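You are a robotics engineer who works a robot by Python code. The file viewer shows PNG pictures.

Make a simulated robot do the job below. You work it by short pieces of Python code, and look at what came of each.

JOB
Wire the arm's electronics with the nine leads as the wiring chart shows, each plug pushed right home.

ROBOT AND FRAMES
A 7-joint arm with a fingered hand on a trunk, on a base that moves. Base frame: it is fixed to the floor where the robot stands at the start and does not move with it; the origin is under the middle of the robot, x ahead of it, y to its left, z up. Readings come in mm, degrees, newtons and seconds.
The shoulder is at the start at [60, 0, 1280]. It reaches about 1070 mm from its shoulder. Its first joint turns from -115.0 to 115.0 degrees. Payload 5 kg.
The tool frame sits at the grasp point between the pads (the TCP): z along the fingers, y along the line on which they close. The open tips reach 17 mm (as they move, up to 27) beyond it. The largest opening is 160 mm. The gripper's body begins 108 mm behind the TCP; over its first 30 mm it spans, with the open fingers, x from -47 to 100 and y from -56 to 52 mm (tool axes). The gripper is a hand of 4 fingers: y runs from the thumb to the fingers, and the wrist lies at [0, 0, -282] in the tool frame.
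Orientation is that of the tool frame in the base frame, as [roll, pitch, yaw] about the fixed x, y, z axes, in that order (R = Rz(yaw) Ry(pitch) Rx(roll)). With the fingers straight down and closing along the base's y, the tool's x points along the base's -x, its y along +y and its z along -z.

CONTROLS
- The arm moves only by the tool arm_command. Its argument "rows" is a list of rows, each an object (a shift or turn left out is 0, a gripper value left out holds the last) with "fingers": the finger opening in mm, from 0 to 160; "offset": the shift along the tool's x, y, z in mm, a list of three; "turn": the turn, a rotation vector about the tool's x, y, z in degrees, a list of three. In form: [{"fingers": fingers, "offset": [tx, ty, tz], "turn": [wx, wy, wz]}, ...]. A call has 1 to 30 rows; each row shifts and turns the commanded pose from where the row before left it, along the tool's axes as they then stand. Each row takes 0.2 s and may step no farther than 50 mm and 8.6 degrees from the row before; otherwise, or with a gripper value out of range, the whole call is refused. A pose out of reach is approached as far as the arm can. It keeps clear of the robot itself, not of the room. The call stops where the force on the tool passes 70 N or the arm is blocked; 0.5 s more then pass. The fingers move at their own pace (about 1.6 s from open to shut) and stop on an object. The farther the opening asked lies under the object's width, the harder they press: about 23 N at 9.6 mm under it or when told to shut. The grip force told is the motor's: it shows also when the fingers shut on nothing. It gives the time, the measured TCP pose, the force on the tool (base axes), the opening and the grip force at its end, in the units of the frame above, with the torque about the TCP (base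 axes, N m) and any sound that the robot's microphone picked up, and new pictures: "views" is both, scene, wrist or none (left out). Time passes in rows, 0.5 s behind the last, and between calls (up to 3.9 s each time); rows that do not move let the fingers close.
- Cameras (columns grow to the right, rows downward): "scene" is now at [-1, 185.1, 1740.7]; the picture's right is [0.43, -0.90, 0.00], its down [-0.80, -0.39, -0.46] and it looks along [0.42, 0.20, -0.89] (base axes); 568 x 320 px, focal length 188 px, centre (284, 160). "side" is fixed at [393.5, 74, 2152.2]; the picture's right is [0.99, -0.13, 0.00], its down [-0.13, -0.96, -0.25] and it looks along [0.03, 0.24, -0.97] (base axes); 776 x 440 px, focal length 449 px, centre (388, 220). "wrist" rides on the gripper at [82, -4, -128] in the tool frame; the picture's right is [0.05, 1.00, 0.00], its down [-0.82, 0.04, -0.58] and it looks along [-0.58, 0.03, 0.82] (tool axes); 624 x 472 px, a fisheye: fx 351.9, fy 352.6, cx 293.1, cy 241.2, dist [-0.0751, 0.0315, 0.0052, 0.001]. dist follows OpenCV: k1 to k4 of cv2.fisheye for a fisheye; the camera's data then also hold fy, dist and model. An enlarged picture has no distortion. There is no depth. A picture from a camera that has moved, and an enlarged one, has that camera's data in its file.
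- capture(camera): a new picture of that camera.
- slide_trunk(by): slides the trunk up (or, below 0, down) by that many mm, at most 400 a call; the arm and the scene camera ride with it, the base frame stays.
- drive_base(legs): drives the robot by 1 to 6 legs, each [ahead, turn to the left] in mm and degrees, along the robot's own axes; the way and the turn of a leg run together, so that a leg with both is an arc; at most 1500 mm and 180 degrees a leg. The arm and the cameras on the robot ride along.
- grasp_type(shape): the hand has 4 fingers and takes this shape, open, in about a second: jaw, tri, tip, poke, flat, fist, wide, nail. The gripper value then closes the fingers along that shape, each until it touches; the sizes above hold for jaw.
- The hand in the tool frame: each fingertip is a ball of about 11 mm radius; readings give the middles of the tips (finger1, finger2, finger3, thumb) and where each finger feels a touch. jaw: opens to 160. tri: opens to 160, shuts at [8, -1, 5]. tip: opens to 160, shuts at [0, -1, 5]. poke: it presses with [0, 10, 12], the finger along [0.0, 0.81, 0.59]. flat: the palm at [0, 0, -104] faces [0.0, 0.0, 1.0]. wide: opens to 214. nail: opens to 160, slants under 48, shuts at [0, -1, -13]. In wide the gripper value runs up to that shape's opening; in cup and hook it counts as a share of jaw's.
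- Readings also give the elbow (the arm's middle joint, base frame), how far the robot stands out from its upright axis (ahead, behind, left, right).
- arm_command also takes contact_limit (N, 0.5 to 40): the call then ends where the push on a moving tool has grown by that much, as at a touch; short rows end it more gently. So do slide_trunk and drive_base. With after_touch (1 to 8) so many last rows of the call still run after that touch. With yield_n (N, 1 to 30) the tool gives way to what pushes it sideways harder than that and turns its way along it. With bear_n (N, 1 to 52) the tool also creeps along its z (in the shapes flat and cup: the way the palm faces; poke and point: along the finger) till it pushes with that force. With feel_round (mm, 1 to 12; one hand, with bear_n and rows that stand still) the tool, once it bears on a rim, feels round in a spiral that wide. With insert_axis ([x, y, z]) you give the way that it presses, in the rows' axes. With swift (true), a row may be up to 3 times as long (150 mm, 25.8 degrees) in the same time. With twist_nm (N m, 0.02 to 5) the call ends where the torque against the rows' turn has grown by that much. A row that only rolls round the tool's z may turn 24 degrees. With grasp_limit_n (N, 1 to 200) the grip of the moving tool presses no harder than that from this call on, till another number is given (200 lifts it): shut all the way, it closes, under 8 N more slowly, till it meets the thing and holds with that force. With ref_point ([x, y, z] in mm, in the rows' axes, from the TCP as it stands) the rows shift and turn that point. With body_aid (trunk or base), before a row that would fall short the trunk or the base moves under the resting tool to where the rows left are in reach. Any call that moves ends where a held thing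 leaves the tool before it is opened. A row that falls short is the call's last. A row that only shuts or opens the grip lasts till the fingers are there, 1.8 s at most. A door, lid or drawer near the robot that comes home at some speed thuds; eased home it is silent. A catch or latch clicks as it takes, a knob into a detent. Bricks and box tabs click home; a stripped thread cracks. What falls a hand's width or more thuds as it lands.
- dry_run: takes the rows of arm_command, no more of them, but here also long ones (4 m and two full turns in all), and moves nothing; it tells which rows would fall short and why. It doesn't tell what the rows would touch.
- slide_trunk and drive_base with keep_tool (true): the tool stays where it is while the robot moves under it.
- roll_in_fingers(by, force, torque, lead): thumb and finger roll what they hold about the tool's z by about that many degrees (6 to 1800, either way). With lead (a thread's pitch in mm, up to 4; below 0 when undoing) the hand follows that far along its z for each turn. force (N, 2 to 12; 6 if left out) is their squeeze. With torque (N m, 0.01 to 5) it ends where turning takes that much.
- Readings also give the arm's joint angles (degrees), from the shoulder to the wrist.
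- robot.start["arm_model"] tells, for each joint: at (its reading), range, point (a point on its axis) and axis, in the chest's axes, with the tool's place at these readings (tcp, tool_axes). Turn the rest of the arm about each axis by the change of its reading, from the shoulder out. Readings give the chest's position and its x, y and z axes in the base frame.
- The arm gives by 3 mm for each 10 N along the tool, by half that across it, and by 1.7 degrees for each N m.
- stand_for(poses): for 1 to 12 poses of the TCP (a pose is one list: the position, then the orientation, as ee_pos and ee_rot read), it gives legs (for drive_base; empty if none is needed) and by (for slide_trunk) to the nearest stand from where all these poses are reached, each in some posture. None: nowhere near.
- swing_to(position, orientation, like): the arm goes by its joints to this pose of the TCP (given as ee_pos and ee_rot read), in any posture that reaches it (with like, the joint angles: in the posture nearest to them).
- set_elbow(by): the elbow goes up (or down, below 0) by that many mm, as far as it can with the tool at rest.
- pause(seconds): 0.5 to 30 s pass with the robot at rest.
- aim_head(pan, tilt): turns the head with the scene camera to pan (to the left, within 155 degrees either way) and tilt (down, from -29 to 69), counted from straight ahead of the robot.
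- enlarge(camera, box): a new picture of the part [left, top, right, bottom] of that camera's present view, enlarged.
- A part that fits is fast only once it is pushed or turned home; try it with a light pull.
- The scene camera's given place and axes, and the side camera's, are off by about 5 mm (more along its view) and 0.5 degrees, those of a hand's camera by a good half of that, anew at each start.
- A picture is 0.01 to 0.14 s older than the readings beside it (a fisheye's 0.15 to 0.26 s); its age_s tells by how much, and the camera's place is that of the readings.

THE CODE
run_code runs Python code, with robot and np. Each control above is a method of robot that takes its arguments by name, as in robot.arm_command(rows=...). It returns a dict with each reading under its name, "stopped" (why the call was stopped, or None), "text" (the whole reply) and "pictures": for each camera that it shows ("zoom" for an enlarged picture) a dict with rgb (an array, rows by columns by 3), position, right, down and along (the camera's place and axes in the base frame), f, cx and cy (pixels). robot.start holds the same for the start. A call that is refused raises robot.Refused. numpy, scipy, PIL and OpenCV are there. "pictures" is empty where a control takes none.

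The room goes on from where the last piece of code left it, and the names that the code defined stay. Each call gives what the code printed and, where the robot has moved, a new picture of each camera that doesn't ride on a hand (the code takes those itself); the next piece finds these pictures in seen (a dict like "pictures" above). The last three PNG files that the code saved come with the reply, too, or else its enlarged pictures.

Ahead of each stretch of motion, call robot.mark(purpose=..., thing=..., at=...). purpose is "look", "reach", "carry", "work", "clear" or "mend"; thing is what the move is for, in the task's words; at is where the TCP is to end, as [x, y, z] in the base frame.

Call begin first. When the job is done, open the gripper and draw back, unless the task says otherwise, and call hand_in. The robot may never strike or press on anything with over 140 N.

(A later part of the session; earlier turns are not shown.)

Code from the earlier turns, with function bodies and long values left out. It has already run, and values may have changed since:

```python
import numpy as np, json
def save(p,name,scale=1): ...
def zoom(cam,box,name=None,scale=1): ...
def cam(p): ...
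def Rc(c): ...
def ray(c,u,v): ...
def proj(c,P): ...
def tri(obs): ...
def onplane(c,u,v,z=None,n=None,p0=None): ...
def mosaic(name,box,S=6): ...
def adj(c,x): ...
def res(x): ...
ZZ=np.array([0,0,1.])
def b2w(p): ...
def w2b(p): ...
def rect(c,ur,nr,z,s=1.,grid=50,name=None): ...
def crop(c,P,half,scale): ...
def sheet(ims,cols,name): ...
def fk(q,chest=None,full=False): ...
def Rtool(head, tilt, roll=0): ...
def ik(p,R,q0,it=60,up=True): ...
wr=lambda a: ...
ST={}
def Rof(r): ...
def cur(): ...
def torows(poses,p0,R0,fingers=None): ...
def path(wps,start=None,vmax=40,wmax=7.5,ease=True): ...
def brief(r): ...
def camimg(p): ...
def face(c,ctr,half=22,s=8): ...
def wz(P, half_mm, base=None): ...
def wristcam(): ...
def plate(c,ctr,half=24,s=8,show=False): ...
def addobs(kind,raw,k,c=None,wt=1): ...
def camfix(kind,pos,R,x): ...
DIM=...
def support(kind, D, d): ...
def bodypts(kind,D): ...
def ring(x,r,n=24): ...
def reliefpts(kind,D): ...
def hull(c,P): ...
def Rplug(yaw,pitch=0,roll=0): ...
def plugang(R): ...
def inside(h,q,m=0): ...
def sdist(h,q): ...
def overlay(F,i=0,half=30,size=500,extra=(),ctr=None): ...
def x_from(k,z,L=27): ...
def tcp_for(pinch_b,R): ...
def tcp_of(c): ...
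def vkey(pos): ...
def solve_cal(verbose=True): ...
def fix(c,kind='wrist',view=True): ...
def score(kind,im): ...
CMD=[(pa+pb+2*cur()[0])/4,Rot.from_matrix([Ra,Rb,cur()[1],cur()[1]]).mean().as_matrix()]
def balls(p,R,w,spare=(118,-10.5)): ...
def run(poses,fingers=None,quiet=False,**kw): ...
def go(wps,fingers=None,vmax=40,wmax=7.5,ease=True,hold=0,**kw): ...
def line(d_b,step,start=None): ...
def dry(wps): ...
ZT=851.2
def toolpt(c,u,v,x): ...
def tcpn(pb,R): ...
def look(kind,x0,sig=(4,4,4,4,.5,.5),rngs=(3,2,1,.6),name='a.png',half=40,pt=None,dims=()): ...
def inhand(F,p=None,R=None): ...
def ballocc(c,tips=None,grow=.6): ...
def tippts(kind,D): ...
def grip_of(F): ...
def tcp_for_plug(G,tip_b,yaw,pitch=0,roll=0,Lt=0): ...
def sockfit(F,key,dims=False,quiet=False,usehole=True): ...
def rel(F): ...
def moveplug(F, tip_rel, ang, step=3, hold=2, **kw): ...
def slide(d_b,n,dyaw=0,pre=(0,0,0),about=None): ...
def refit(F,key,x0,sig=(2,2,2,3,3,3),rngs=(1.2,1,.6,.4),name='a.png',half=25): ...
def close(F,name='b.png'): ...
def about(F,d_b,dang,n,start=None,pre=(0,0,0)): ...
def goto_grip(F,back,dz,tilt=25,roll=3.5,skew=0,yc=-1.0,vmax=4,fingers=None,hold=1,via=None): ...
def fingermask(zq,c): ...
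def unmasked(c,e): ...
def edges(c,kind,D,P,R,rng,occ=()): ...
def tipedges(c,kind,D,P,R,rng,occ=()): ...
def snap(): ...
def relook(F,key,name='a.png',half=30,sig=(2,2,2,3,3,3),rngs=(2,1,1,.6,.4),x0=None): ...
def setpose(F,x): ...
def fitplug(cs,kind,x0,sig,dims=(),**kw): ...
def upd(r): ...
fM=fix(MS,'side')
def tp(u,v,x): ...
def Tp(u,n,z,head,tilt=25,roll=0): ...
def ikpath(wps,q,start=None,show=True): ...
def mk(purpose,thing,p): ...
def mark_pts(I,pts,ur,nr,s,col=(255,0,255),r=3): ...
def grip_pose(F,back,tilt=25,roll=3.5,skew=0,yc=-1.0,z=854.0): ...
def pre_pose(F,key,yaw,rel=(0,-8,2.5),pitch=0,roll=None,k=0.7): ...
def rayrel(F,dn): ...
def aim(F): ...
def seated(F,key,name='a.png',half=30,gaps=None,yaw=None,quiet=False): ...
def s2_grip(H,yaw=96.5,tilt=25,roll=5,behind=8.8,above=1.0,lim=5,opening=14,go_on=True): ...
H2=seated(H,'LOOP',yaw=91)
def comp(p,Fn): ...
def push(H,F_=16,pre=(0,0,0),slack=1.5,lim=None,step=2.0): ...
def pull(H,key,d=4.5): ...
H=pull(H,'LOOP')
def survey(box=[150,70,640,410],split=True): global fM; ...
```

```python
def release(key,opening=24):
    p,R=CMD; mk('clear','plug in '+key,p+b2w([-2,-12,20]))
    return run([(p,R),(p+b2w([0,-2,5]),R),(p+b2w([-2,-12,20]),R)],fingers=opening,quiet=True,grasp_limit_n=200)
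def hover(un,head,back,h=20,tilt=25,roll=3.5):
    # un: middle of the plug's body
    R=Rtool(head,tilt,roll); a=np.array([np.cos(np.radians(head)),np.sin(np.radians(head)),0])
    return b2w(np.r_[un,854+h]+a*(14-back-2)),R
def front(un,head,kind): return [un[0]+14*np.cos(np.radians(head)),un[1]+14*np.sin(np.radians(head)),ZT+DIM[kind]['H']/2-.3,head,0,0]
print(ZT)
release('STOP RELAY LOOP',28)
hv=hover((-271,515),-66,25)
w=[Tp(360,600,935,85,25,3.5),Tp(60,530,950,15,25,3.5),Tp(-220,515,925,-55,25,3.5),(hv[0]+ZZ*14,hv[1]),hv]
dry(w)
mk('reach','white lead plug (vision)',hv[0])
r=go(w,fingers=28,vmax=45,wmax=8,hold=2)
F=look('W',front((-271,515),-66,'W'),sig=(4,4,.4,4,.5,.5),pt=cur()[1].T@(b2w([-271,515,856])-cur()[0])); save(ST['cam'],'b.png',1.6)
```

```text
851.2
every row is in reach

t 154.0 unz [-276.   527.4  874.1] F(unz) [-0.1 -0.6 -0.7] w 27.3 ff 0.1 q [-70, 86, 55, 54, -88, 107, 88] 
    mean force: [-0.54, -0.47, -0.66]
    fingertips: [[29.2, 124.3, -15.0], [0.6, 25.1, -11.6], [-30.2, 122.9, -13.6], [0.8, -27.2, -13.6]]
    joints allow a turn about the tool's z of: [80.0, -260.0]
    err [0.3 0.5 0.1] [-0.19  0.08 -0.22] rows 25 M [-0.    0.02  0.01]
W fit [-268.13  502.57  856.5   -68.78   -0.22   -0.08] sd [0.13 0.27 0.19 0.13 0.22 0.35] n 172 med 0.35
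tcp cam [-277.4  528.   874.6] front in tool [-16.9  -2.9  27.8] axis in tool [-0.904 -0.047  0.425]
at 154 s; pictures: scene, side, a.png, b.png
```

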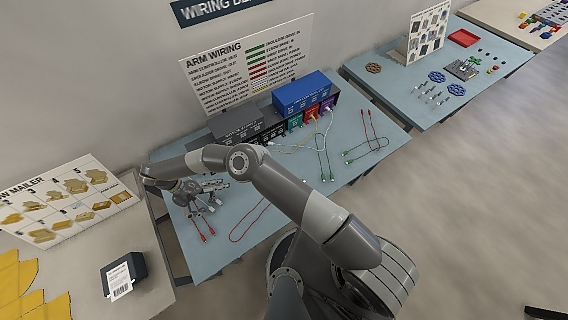

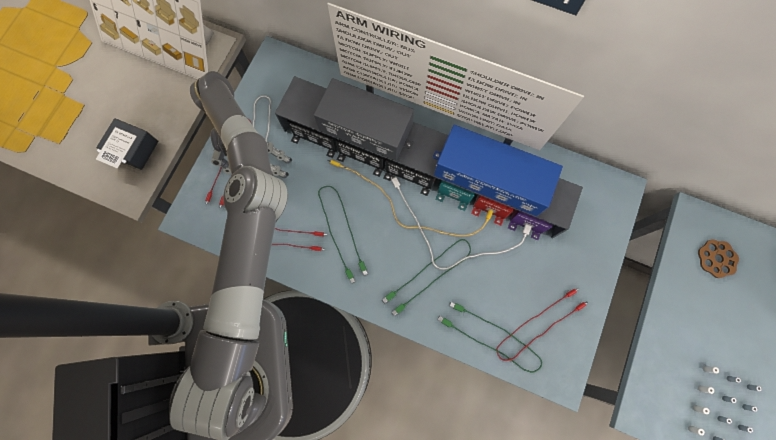

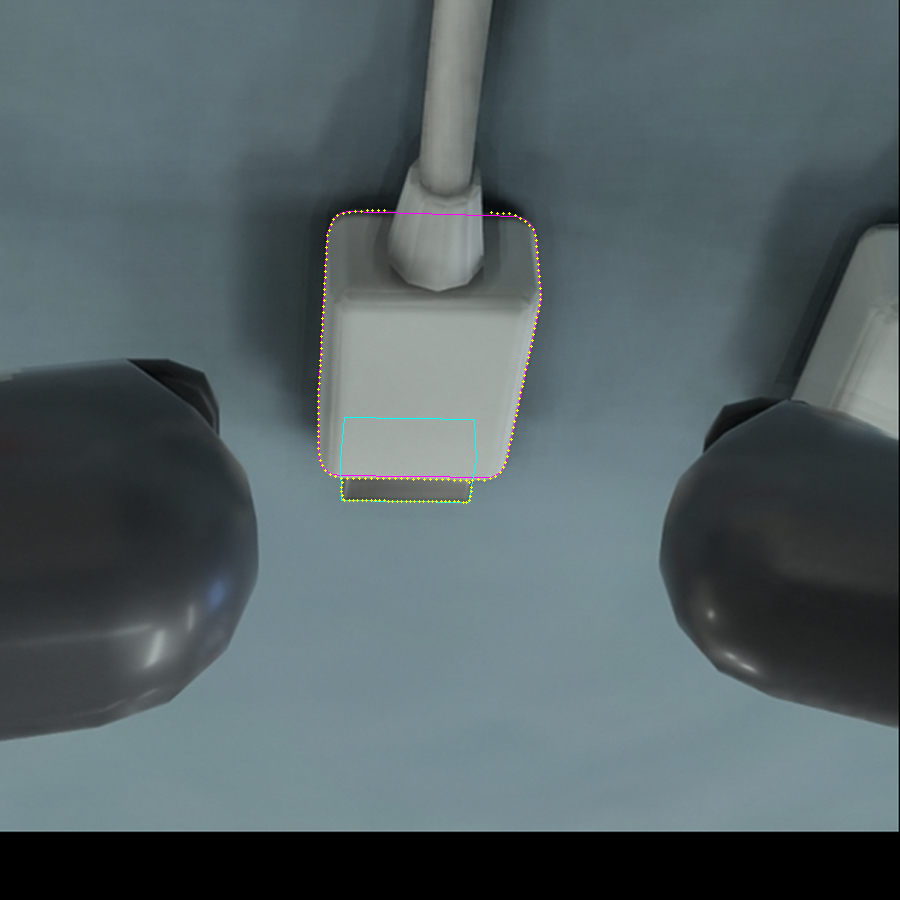

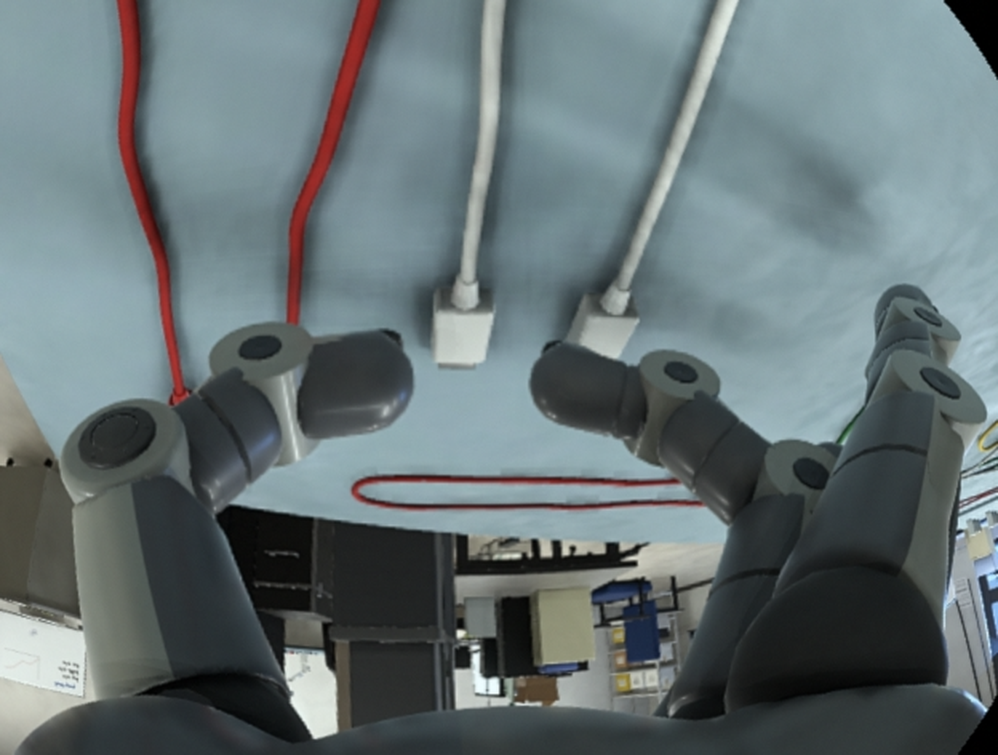

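```python
def descend(F,back,thing,opening,z=854.0,skew=0,yc=0.0,tilt=25,roll=3.5):
    t,Rg=grip_pose(F,back,tilt,roll,skew,yc,z); mk('reach',thing,t)
    ps=path([(t+ZZ*7,Rg),(t,Rg)],tuple(CMD),5,3,False); ps+=[ps[-1]]
    r=run(ps,fingers=opening,contact_limit=4)
    G=look(F['kind'],F['x'],sig=(3,3,.4,4,1,.5 if F['kind'] in'GW' else .01)); p,R=G['tcp']; d=G['P']-p
    print('back %.1f'%(d@G['R'][:,0]),'y at grip %.1f'%((R.T@(d-G['R'][:,0]*25))[1]),'axis above tcp %.1f'%d[2]); return G
F=descend(F,25,'white lead plug (vision)',23)
```

```text
t 155.4 unz [-276.1  528.4  855.1] F(unz) [0.2 0.2 0.4] w 22.6 ff 0.0 q [-70, 88, 55, 52, -87, 105, 90] 
    fingertips: [[29.6, 124.5, -15.6], [-0.9, 22.0, -11.7], [-29.4, 122.0, -11.5], [-0.4, -23.8, -14.1]]
    joints allow a turn about the tool's z of: [80.0, -260.0]
    err [-0.1  3.7  1.5] [-0.25 -0.03 -0.1 ] rows 6 M [-0.    0.02 -0.01]
W fit [-267.27  502.31  855.94  -68.64   -0.31    0.11] sd [0.13 0.3  0.17 0.17 0.23 0.36] n 168 med 0.48
tcp cam [-276.1  526.4  855.7] front in tool [-23.3  -0.6  10.7] axis in tool [-0.903  0.001  0.43 ]
back 25.7 y at grip -0.6 axis above tcp 0.2
at 155 s; pictures: scene, side, a.png
```

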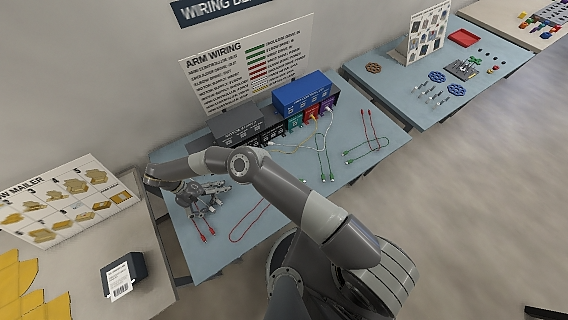

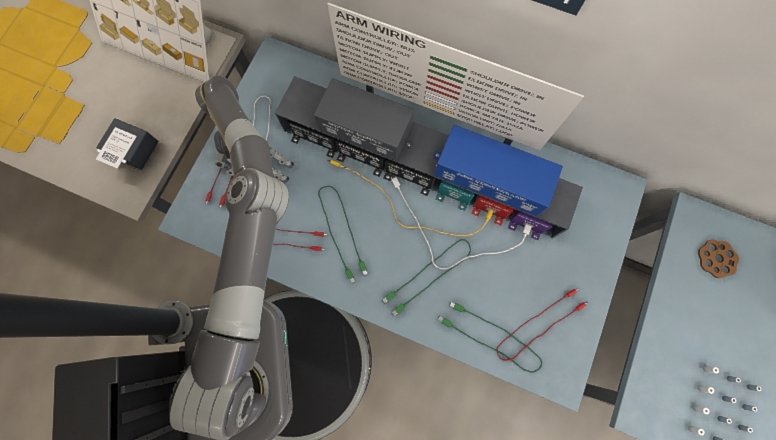

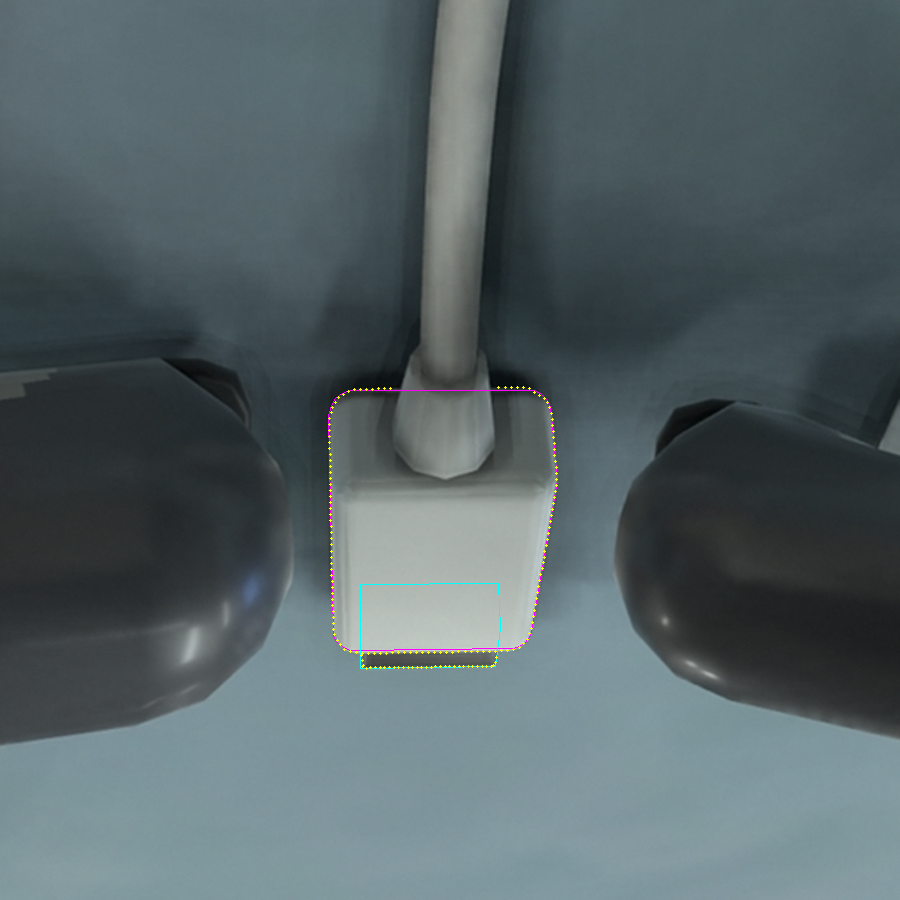

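```python
def grab(F,back,above,thing,lim=6,lim2=14,lift=24,yc=0.3,dest=''):
    p,R=F['tcp']; a=F['R'][:,0].copy(); a[2]=0; d=F['P']-p
    l=np.cross(ZZ,a); yy=(R.T@(d-F['R'][:,0]*back))[1]
    sh=a*(d@a-back)+l*(yy-yc)+ZZ*((F['P'][2]-above)-p[2]); print('shift',w2b(sh).round(1))
    mk('reach',thing,CMD[0]+sh); q=(CMD[0]+sh,CMD[1])
    r=run([q,q],quiet=True,contact_limit=4); print('down',w2b(r['ee_pos']).round(1),w2b(r['contact_force']).round(1),r.get('touch'),r['stopped'])
    q=tuple(CMD); r=run([q],fingers=0,grasp_limit_n=lim,quiet=True); r=run([q],fingers=0,quiet=True); print('shut',r['gripper_width'],r['finger_force'],r['fingertips'],r.get('touch'))
    mk('carry',thing+dest,CMD[0]+ZZ*lift)
    r=run(line([0,0,10],5),fingers=0,quiet=True)
    ps=line([0,0,lift-10],7); r=run(ps+[ps[-1]],fingers=0,grasp_limit_n=lim2)
    G=dict(F); x0=inhand(G); x0[:3]-=w2b(sh); 
    return relook(F,None,x0=x0,sig=(2,2,2,3,4,3 if F['kind'] in'GW' else .01))
F=grab(F,25,2.5,'white lead plug (vision)',dest=' to VISION UNIT DATA')
```

```text
shift [-0.6 -0.9 -2.3]
down [-276.   527.1  852.9] [0.  0.1 0.3] [None, None, None, [8.0, -20.6, -1.8]] None
shut 9.0 6.0 [[30.3, 118.9, -10.0], [0.0, 14.4, -11.3], [-30.0, 103.9, 0.1], [0.1, -18.4, -13.4]] [[33.9, 118.9, -2.3], [-3.5, 7.3, -2.2], None, [-3.9, -10.4, -1.6]]
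t 159.6 unz [-277.   526.5  877.7] F(unz) [ 0.2  0.  -0.5] w 7.8 ff 13.9 q [-69, 86, 56, 55, -87, 106, 91] 
    fingertips: [[29.8, 95.7, 4.0], [-0.1, 14.4, -11.9], [-30.5, 95.5, 4.4], [0.1, -17.8, -13.8]]
    touch: [-, [-5.1, 7.1, -2.3], -, [-4.2, -9.8, -1.4]]
    joints allow a turn about the tool's z of: [80.0, -260.0]
    err [-0.4  2.8  2.3] [-0.25 -0.03 -0.2 ] rows 3 M [-0.01 -0.02 -0.04]
W fit [-267.    503.87  882.02  -69.75   -0.5     1.15    6.87] sd [0.53 1.25 0.64 0.66 0.64 0.66 0.93] n 63 med 0.2
front in tool [-24.2   2.9   7.5] axis in tool [-0.902 -0.019  0.431]
at 160 s; pictures: scene, side, a.png
```

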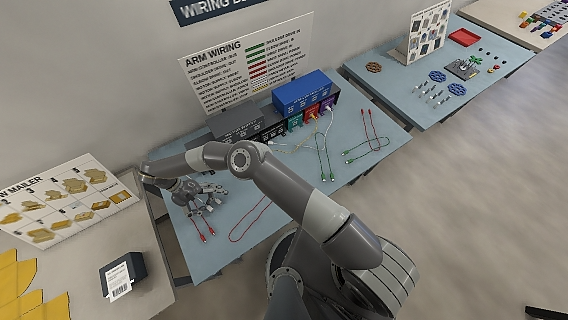

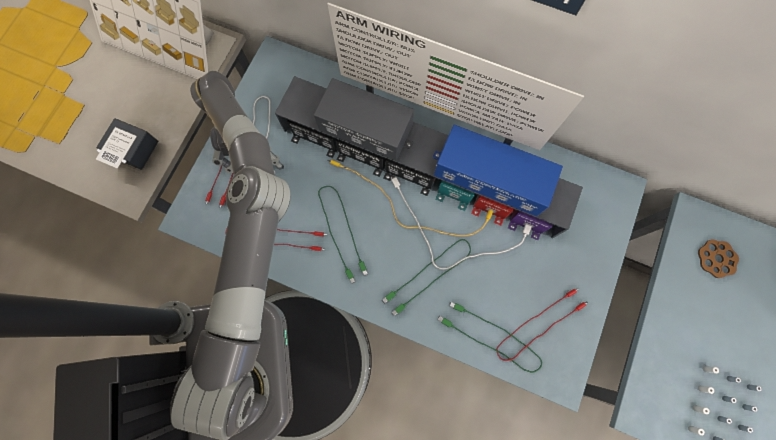

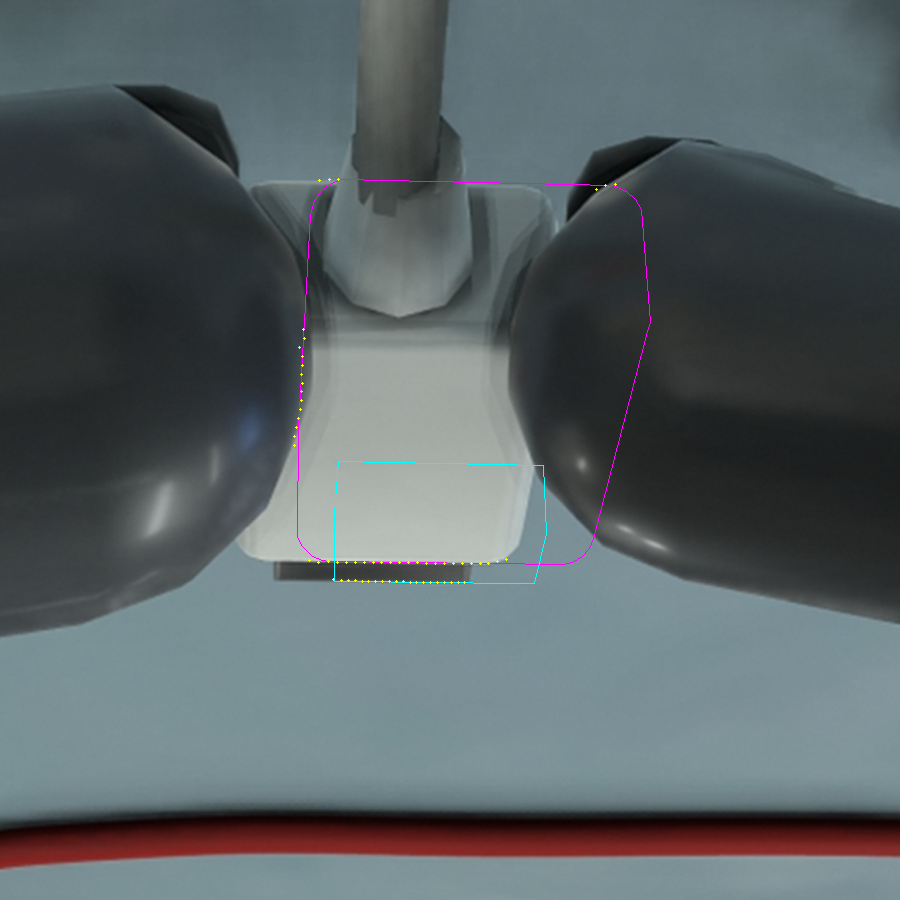

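```python
def inl(H):
    zq=H['cs'][0]; e,k=H['E'][0]
    if not len(e): return 0
    d=np.minimum(np.abs(sdist(hull(zq,bodypts(H['kind'],H['D'])@H['R'].T+H['P']),e)),np.abs(sdist(hull(zq,tippts(H['kind'],H['D'])@H['R'].T+H['P']),e)))
    return (d<1.2).sum()
def x_tool(p,R,f,tilt=25,roll=3.5,skew=0,pitch=0):
    Rp=R@Rtool(0,tilt,roll).T@Rplug(-skew,pitch,0); return np.r_[w2b(p+R@np.array(f)),plugang(Rp)]
def held(kind,f=None,G=None,key=None,name='a.png',half=30,dys=(0,-1.5,1.5),dxs=(0,),tilt=25,skew=0,c=None,sig=None):
    c=snap(); p,R=tcp_of(c)
    xb=x_tool(p,R,f,tilt,skew=skew) if G is None else np.r_[w2b(p+R@G[0]),plugang(R@G[1])]
    z=wz(b2w(xb[:3])-Rplug(*xb[3:])[:,0]*6,half,c); zq=fix(z,view=False); zq['mask']=fingermask(zq,c); best=None
    sig=sig or (1.5,1.5,1.2,3,4,2.5 if kind in'GW' else .01)
    for dy in dys:
      for dx in dxs:
        x0=xb.copy(); x0[:3]+=w2b(R[:,1]*dy+R@np.array([.82,0,.57])*dx)
        try: H=fitplug([zq],kind,x0,sig,rngs=(1.5,1,1,.6,.4),occ=ballocc(c),quiet=True)
        except ValueError: continue
        s=inl(H)
        if best is None or s>best[0]: best=(s,H)
    H=best[1]; H.update(tcp=(p,R),z=z,c=c,held=True)
    print('inl',best[0],'x',H['x'].round(1),'Lc %.1f'%H['D']['Lc'],'front in tool',(R.T@(H['P']-p)).round(1),'axis in tool',(R.T@H['R'][:,0]).round(3))
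    if key: sockfit(H,key); rel(H); aim(H)
    if name: overlay(H,0,half*.85,900,ctr=H['P']-H['R'][:,0]*6).save(name)
    return H
F=held('W',(-25,-1,8),dxs=(0,-1.5,1.5))
```

```text
inl 89 x [-270.6  501.9  881.7  -69.1   -0.4    1.5] Lc 6.8 front in tool [-24.6  -1.1   7.9] axis in tool [-0.903 -0.007  0.431]
at 160 s; pictures: a.png
```

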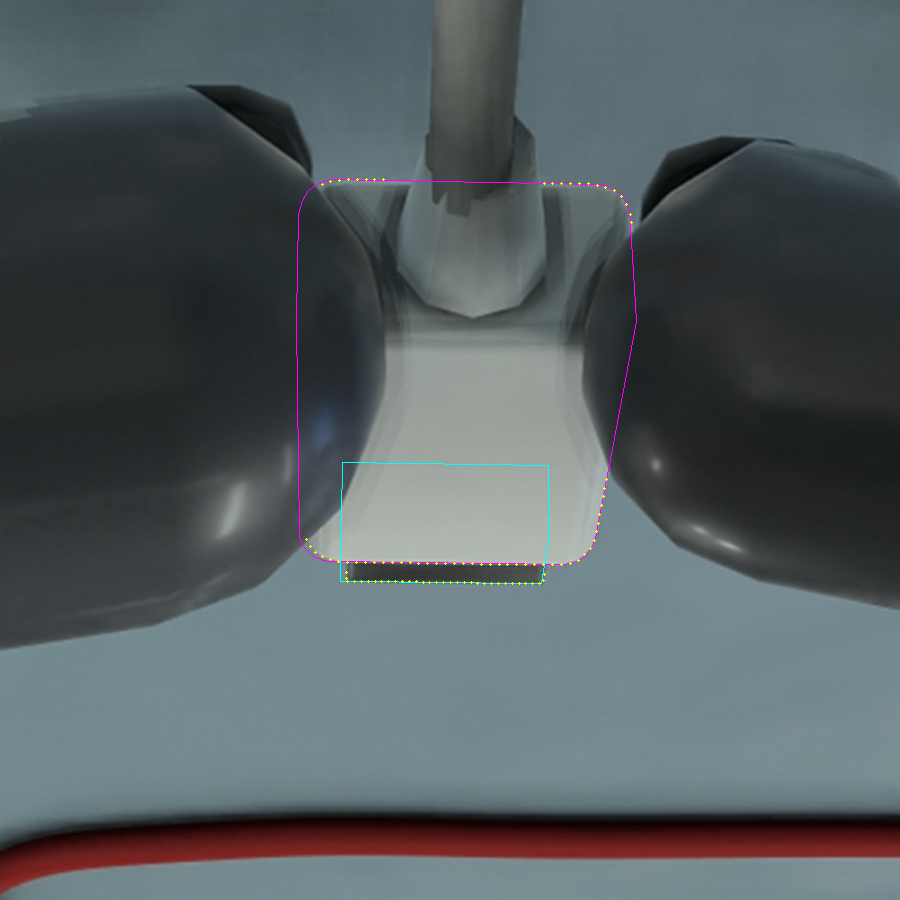

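```python
t,Rt=pre_pose(F,'V_DATA',94.5,(0.8,-9,4),roll=0,k=0.3)
w=[Tp(-235,480,925,-50,25,3.5),Tp(-30,470,950,0,25,3.5),Tp(200,520,945,58,25,3.5),Tp(315,605,915,90,25,3.5),(t+b2w([0,-12,6]),Rt),(t,Rt)]
print(w2b(t)); dry(w)
mk('carry','white lead plug to VISION UNIT DATA',t)
G=grip_of(F)
r=go(w,fingers=0,vmax=34,wmax=6.5,hold=2)
F=held('W',G=G,key='V_DATA',dys=(0,1,-1)); save(ST['cam'],'b.png',1.6)
```

```text
[327.66347459 653.40423924 886.31405576]
every row is in reach

t 166.1 unz [326.5 655.7 886.4] F(unz) [-0.1 -0.2  0.2] w 7.3 ff 14.0 q [4, 70, 47, 92, -74, 28, -88] 
    mean force: [0.04, -0.26, 0.19]
    fingertips: [[29.8, 95.7, 4.0], [-0.1, 14.4, -11.9], [-30.5, 95.5, 4.4], [0.1, -17.8, -13.8]]
    touch: [-, [-4.0, 6.8, -2.2], -, [-5.3, -10.3, -1.8]]
    joints allow a turn about the tool's z of: [360.0, -80.0]
    err [-1.2  2.3  0.1] [-0.1  -0.02 -0.4 ] rows 30 M [0.02 0.03 0.01]
inl 83 x [327.2 682.2 889.7  94.5   0.8   1.2] Lc 7.0 front in tool [-24.9  -1.    7.7] axis in tool [-0.909 -0.002  0.418]
socket V_DATA [326.73 696.32 887.44  13.2    5.5 ] d [ 1.89 -1.48  0.84] n 56 med 0.31
tip-socket [-0.28 -5.15  2.36] axis at mouth [-0.69  2.43] body gap 14.12 ang [94.5  0.8  1.2]
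finger3 gap to face 7.3
sight error u,z [-0.86 -0.35] tip n -5.1
at 166 s; pictures: scene, side, a.png, b.png
```

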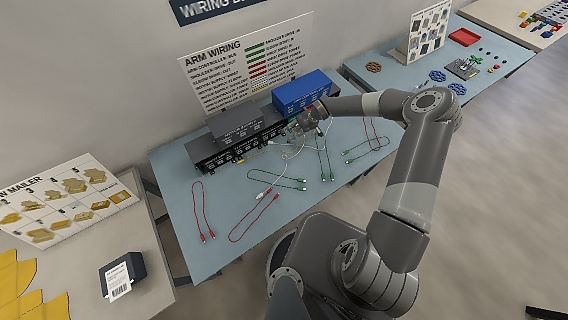

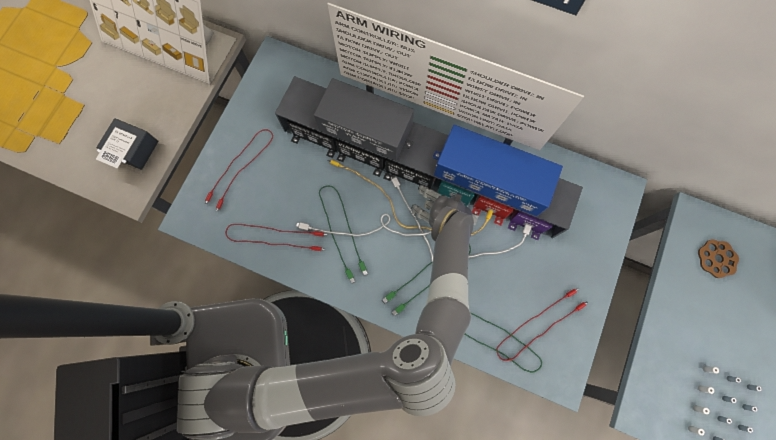

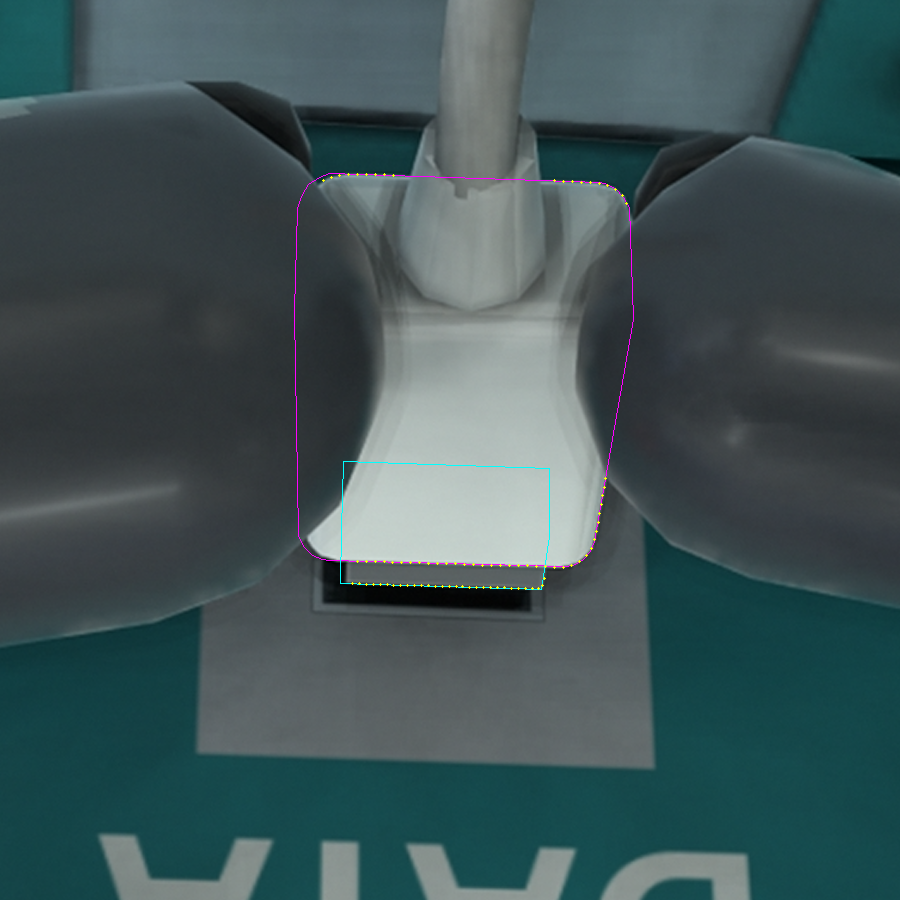

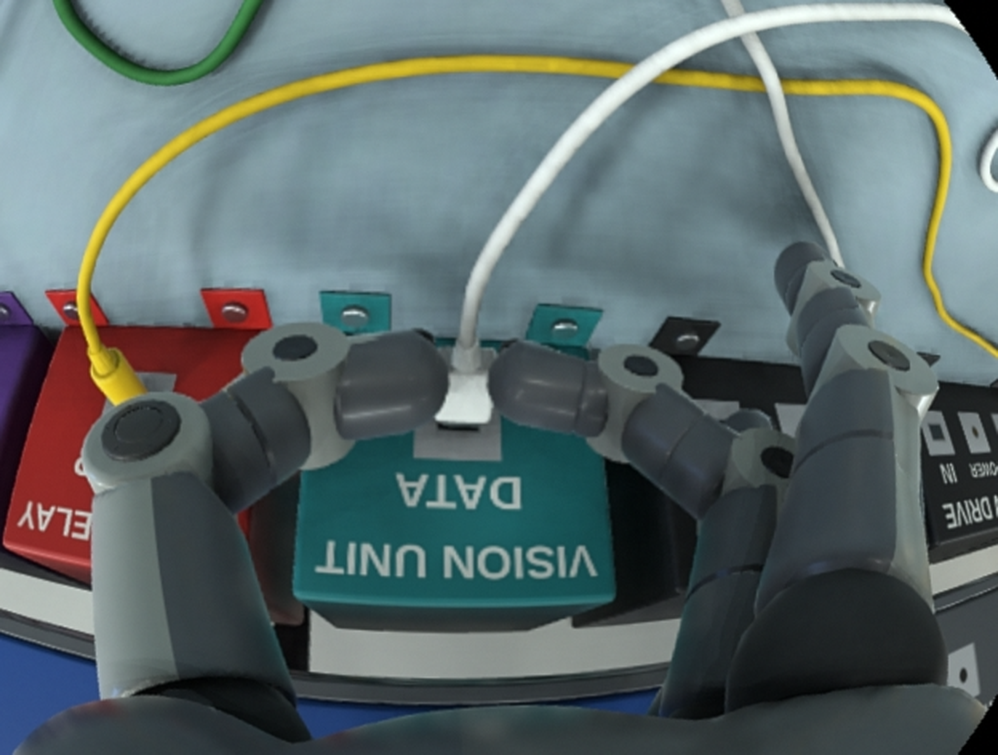

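```python
def near(F,key,yaw,dn=-2.0,pitch=0,roll=0,thing=''):
    mk('carry',thing or 'plug to '+key,CMD[0]+b2w([0,4,-2])); G=grip_of(F)
    r=moveplug(F,rayrel(F,dn-.5)+[0,.5,0],[yaw,pitch,roll if F['kind'] in'GW' else F['x'][5]],step=3,hold=2,fingers=0,contact_limit=3)
    F=held(F['kind'],G=G,key=key,dys=(0,)); close(F); return F
F=near(F,'V_DATA',96.2,thing='white lead plug to VISION UNIT DATA')
```

```text
t 167.1 unz [328.4 658.3 885.9] F(unz) [-0.4 -0.   1.2] w 7.3 ff 14.1 q [4, 70, 48, 91, -74, 30, -91] 
    mean force: [-0.02, 0.13, -0.71]
    fingertips: [[29.8, 95.7, 4.0], [-0.1, 14.4, -11.9], [-30.5, 95.5, 4.4], [0.1, -17.8, -13.8]]
    touch: [-, [-3.7, 6.3, -1.7], -, [-4.9, -10.1, -2.0]]
    joints allow a turn about the tool's z of: [360.0, -80.0]
    err [-0.9  1.7  0.3] [-0.07  0.13  0.02] rows 4 M [ 0.03 -0.02  0.05]
inl 82 x [326.2 683.7 889.5  96.5  -0.2   0.1] Lc 7.0 front in tool [-24.9  -1.    7.8] axis in tool [-0.909 -0.002  0.417]
socket V_DATA [325.5  696.32 887.31  13.2    5.5 ] d [ 0.67 -1.49  0.71] n 54 med 0.24
tip-socket [-0.28 -3.64  2.18] axis at mouth [-0.69  2.17] body gap 12.58 ang [96.5 -0.2  0.1]
finger3 gap to face 9.1
sight error u,z [-0.78  0.1 ] tip n -3.6
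at 167 s; pictures: scene, side, a.png, b.png
```

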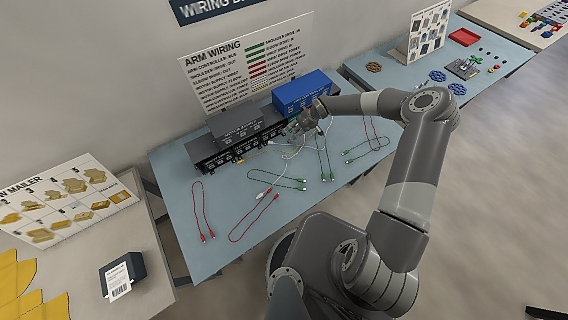

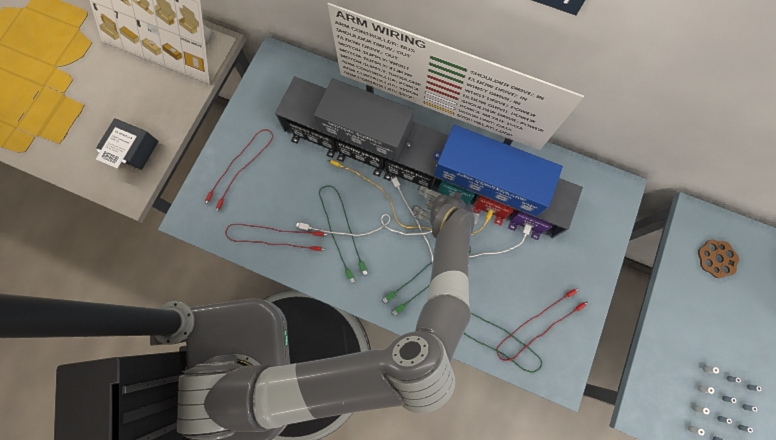

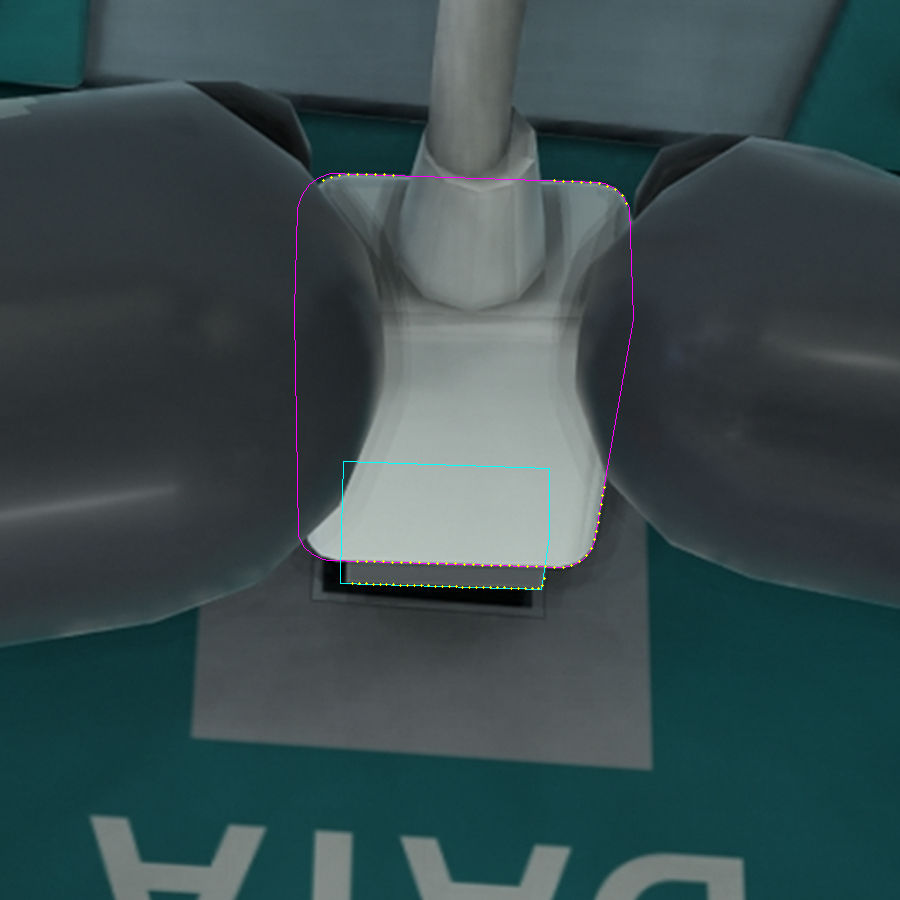

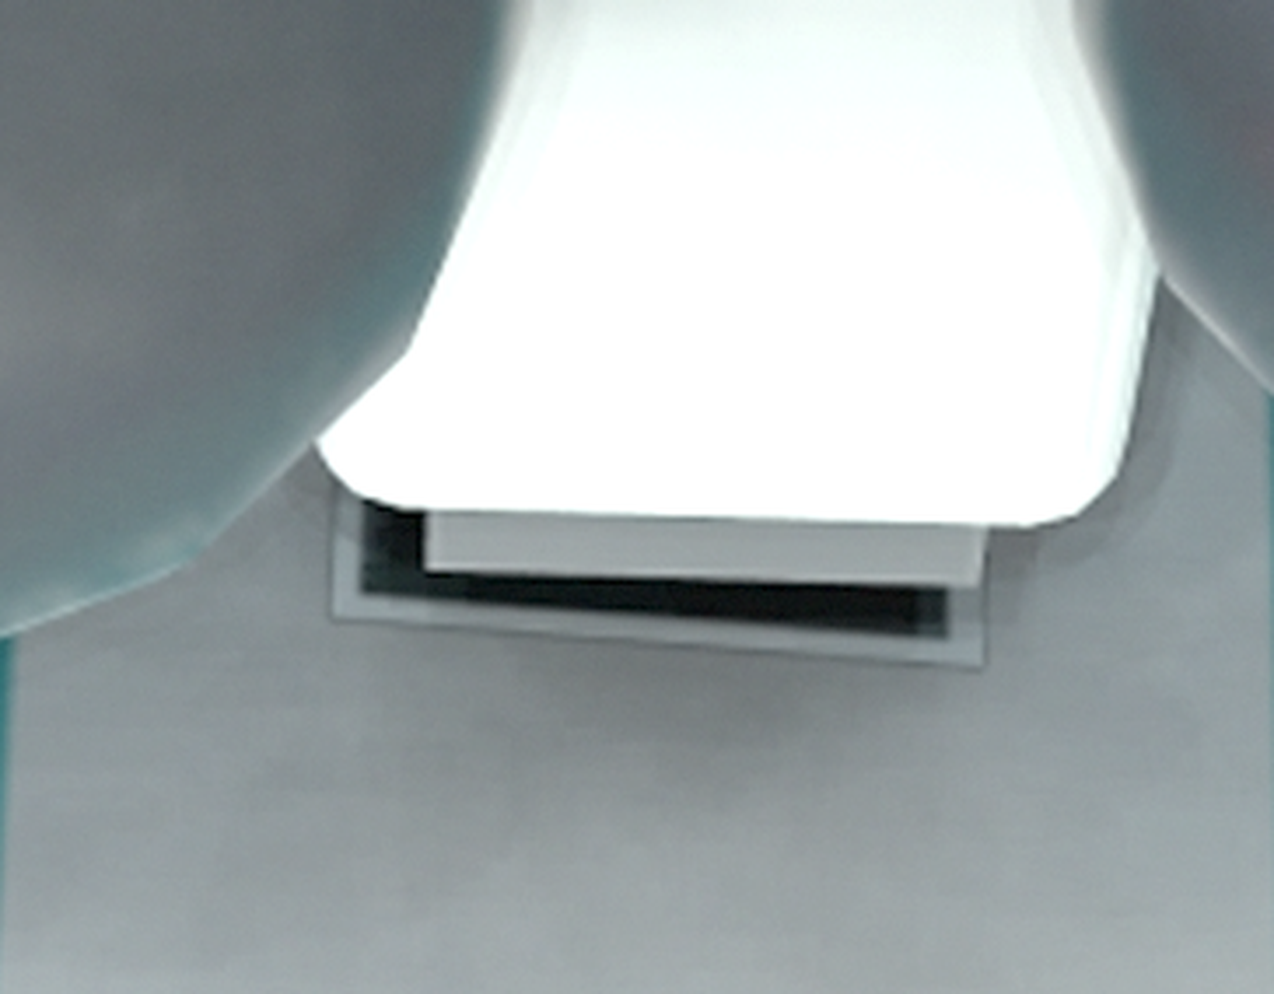

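```python
def enter(F,key,du=0,dz=0,depth=2.3,more=5.5,lim2=7,thing=''):
    d=-(w2b(F['P']+F['R'][:,0]*F['D']['Lt'])-F['S'])+[du,0,dz]; G=grip_of(F)
    mk('work',thing or 'plug into '+key,CMD[0]+b2w(d+[0,4.5,0])); print('to mouth',d.round(2))
    a=d*[1,.8,.85]; ps=line(a,1.5); ps+=line(d-a+[0,depth*.5,-.1],1.3,start=ps[-1]); ps+=line([0,depth*.5,0],1.3,start=ps[-1]); ps+=[ps[-1]]
    r=run(ps,fingers=0,contact_limit=3)
    Fn=-w2b(r['contact_force'])[1]
    if not r['stopped'] and Fn<2.2 and more:
        c=comp(CMD[0],lim2); ps=line([c[0],more,c[2]],1.4); ps+=[ps[-1]]; r=run(ps,fingers=0,contact_limit=lim2)
    F=held(F['kind'],G=G,key=key,dys=(0,),dxs=(0,1.5)); close(F); return F
F=enter(F,'V_DATA',du=0.3,thing='white lead plug into VISION UNIT DATA')
```

```text
to mouth [ 0.58  3.64 -2.18]
t 168.8 unz [329.  661.6 882.8] F(unz) [-0.1 -1.1  0.6] w 7.4 ff 13.9 q [3, 70, 48, 90, -74, 30, -92] STOP:stopped in row 6: the force on the tool changed by as much as was asked; the commanded pose now lies on the row's line, as far along as the tool got
    fingertips: [[30.1, 93.4, 5.2], [-0.1, 14.4, -11.9], [-30.5, 95.5, 4.4], [0.1, -17.8, -13.8]]
    touch: [-, [-4.8, 7.1, -2.2], -, [-4.0, -10.0, -0.6]]
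    joints allow a turn about the tool's z of: [360.0, -80.0]
    stopped in row 6: the force on the tool changed by as much as was asked; the commanded pose now lies on the row's line, as far along as the tool got
    err [-0.9 -0.9 -0.5] [-0.06  0.04 -0.02] rows 7 M [ 0.01 -0.    0.04]
inl 65 x [327.8 688.9 887.7  96.8   0.5   0.6] Lc 7.0 front in tool [-25.2  -0.8   7.7] axis in tool [-0.913  0.002  0.408]
socket V_DATA [326.26 697.36 887.08  13.2    5.5 ] d [ 1.43 -0.44  0.48] n 46 med 0.19
tip-socket [0.47 0.47 0.69] axis at mouth [0.52 0.68] body gap 8.47 ang [96.8  0.5  0.6]
finger3 gap to face 5.3
sight error u,z [0.52 0.67] tip n 0.5
at 169 s; pictures: scene, side, a.png, b.png
```

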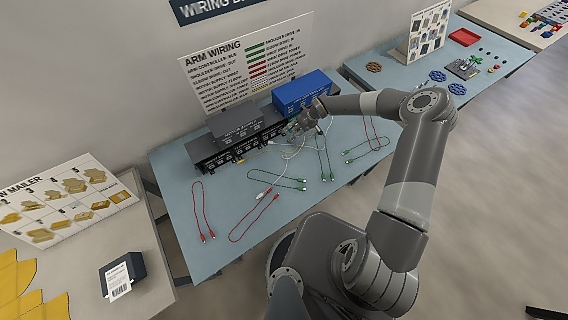

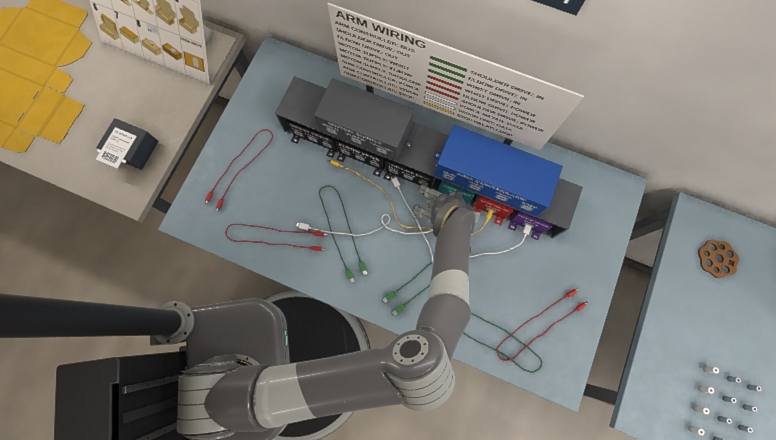

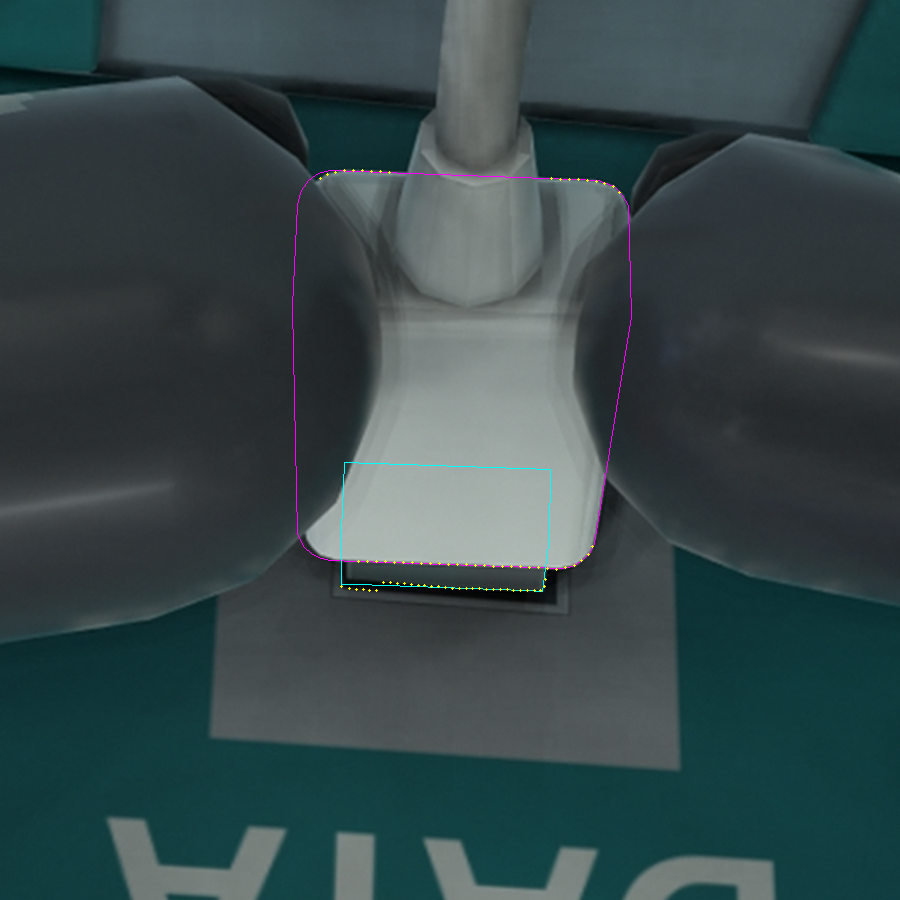

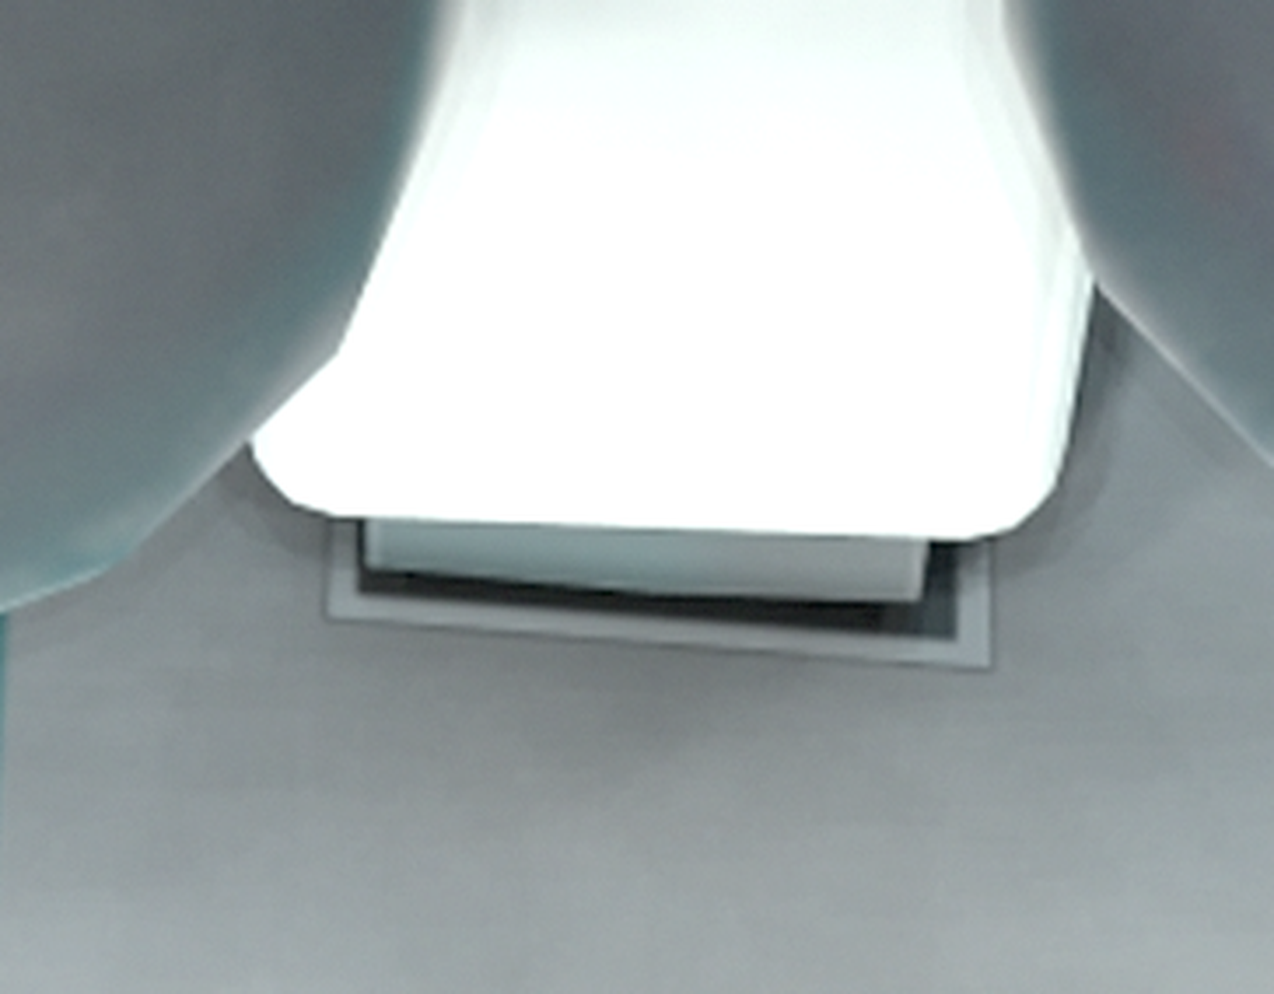

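```python
def more(F,key,n=6,lim=8,du=0,dz=0,thing=''):
    G=grip_of(F); mk('work',thing or 'plug into '+key,CMD[0]+b2w([du,n-2.5,dz]))
    c=comp(CMD[0],lim); ps=line([du+c[0]*.5,1.2,dz],1.4); ps+=line([c[0]*.5,n-1.2,c[2]],1.4,start=ps[-1]); ps+=[ps[-1]]; r=run(ps,fingers=0,contact_limit=lim)
    F=held(F['kind'],G=G,key=key,dys=(0,),dxs=(0,1.5)); close(F); return F
F=more(F,'V_DATA',n=6.5,lim=8,du=-.3,thing='white lead plug into VISION UNIT DATA')
```

```text
t 170.9 unz [327.4 664.  883. ] F(unz) [-0.9 -3.1  0.6] w 7.4 ff 14.3 q [3, 71, 48, 89, -74, 30, -92] STOP:stopped in row 7: the force on the tool changed by as much as was asked; the commanded pose now lies on the row's line, as far along as the tool got
    fingertips: [[30.1, 93.4, 5.2], [-0.1, 14.4, -11.9], [-30.5, 95.5, 4.4], [0.1, -17.8, -13.8]]
    touch: [-, [-3.4, 7.0, -2.1], -, [-3.8, -10.1, -2.9]]
    joints allow a turn about the tool's z of: [360.0, -80.0]
    stopped in row 7: the force on the tool changed by as much as was asked; the commanded pose now lies on the row's line, as far along as the tool got
    err [-0.4 -4.1 -0.2] [-0.31  0.06  0.04] rows 7 M [0.02 0.01 0.  ]
inl 56 x [327.  687.4 887.6  96.9  -0.5   0.8] Lc 6.9 front in tool [-23.   -0.9   4.8] axis in tool [-0.908  0.006  0.42 ]
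socket V_DATA [325.4  696.68 885.65  13.2    5.5 ] d [ 0.56 -1.13 -0.95] n 39 med 0.17
tip-socket [ 0.48 -0.35  1.87] axis at mouth [0.44 1.86] body gap 9.29 ang [96.9 -0.5  0.8]
finger3 gap to face 2.7
sight error u,z [0.42 1.43] tip n -0.4
at 171 s; pictures: scene, side, a.png, b.png
```

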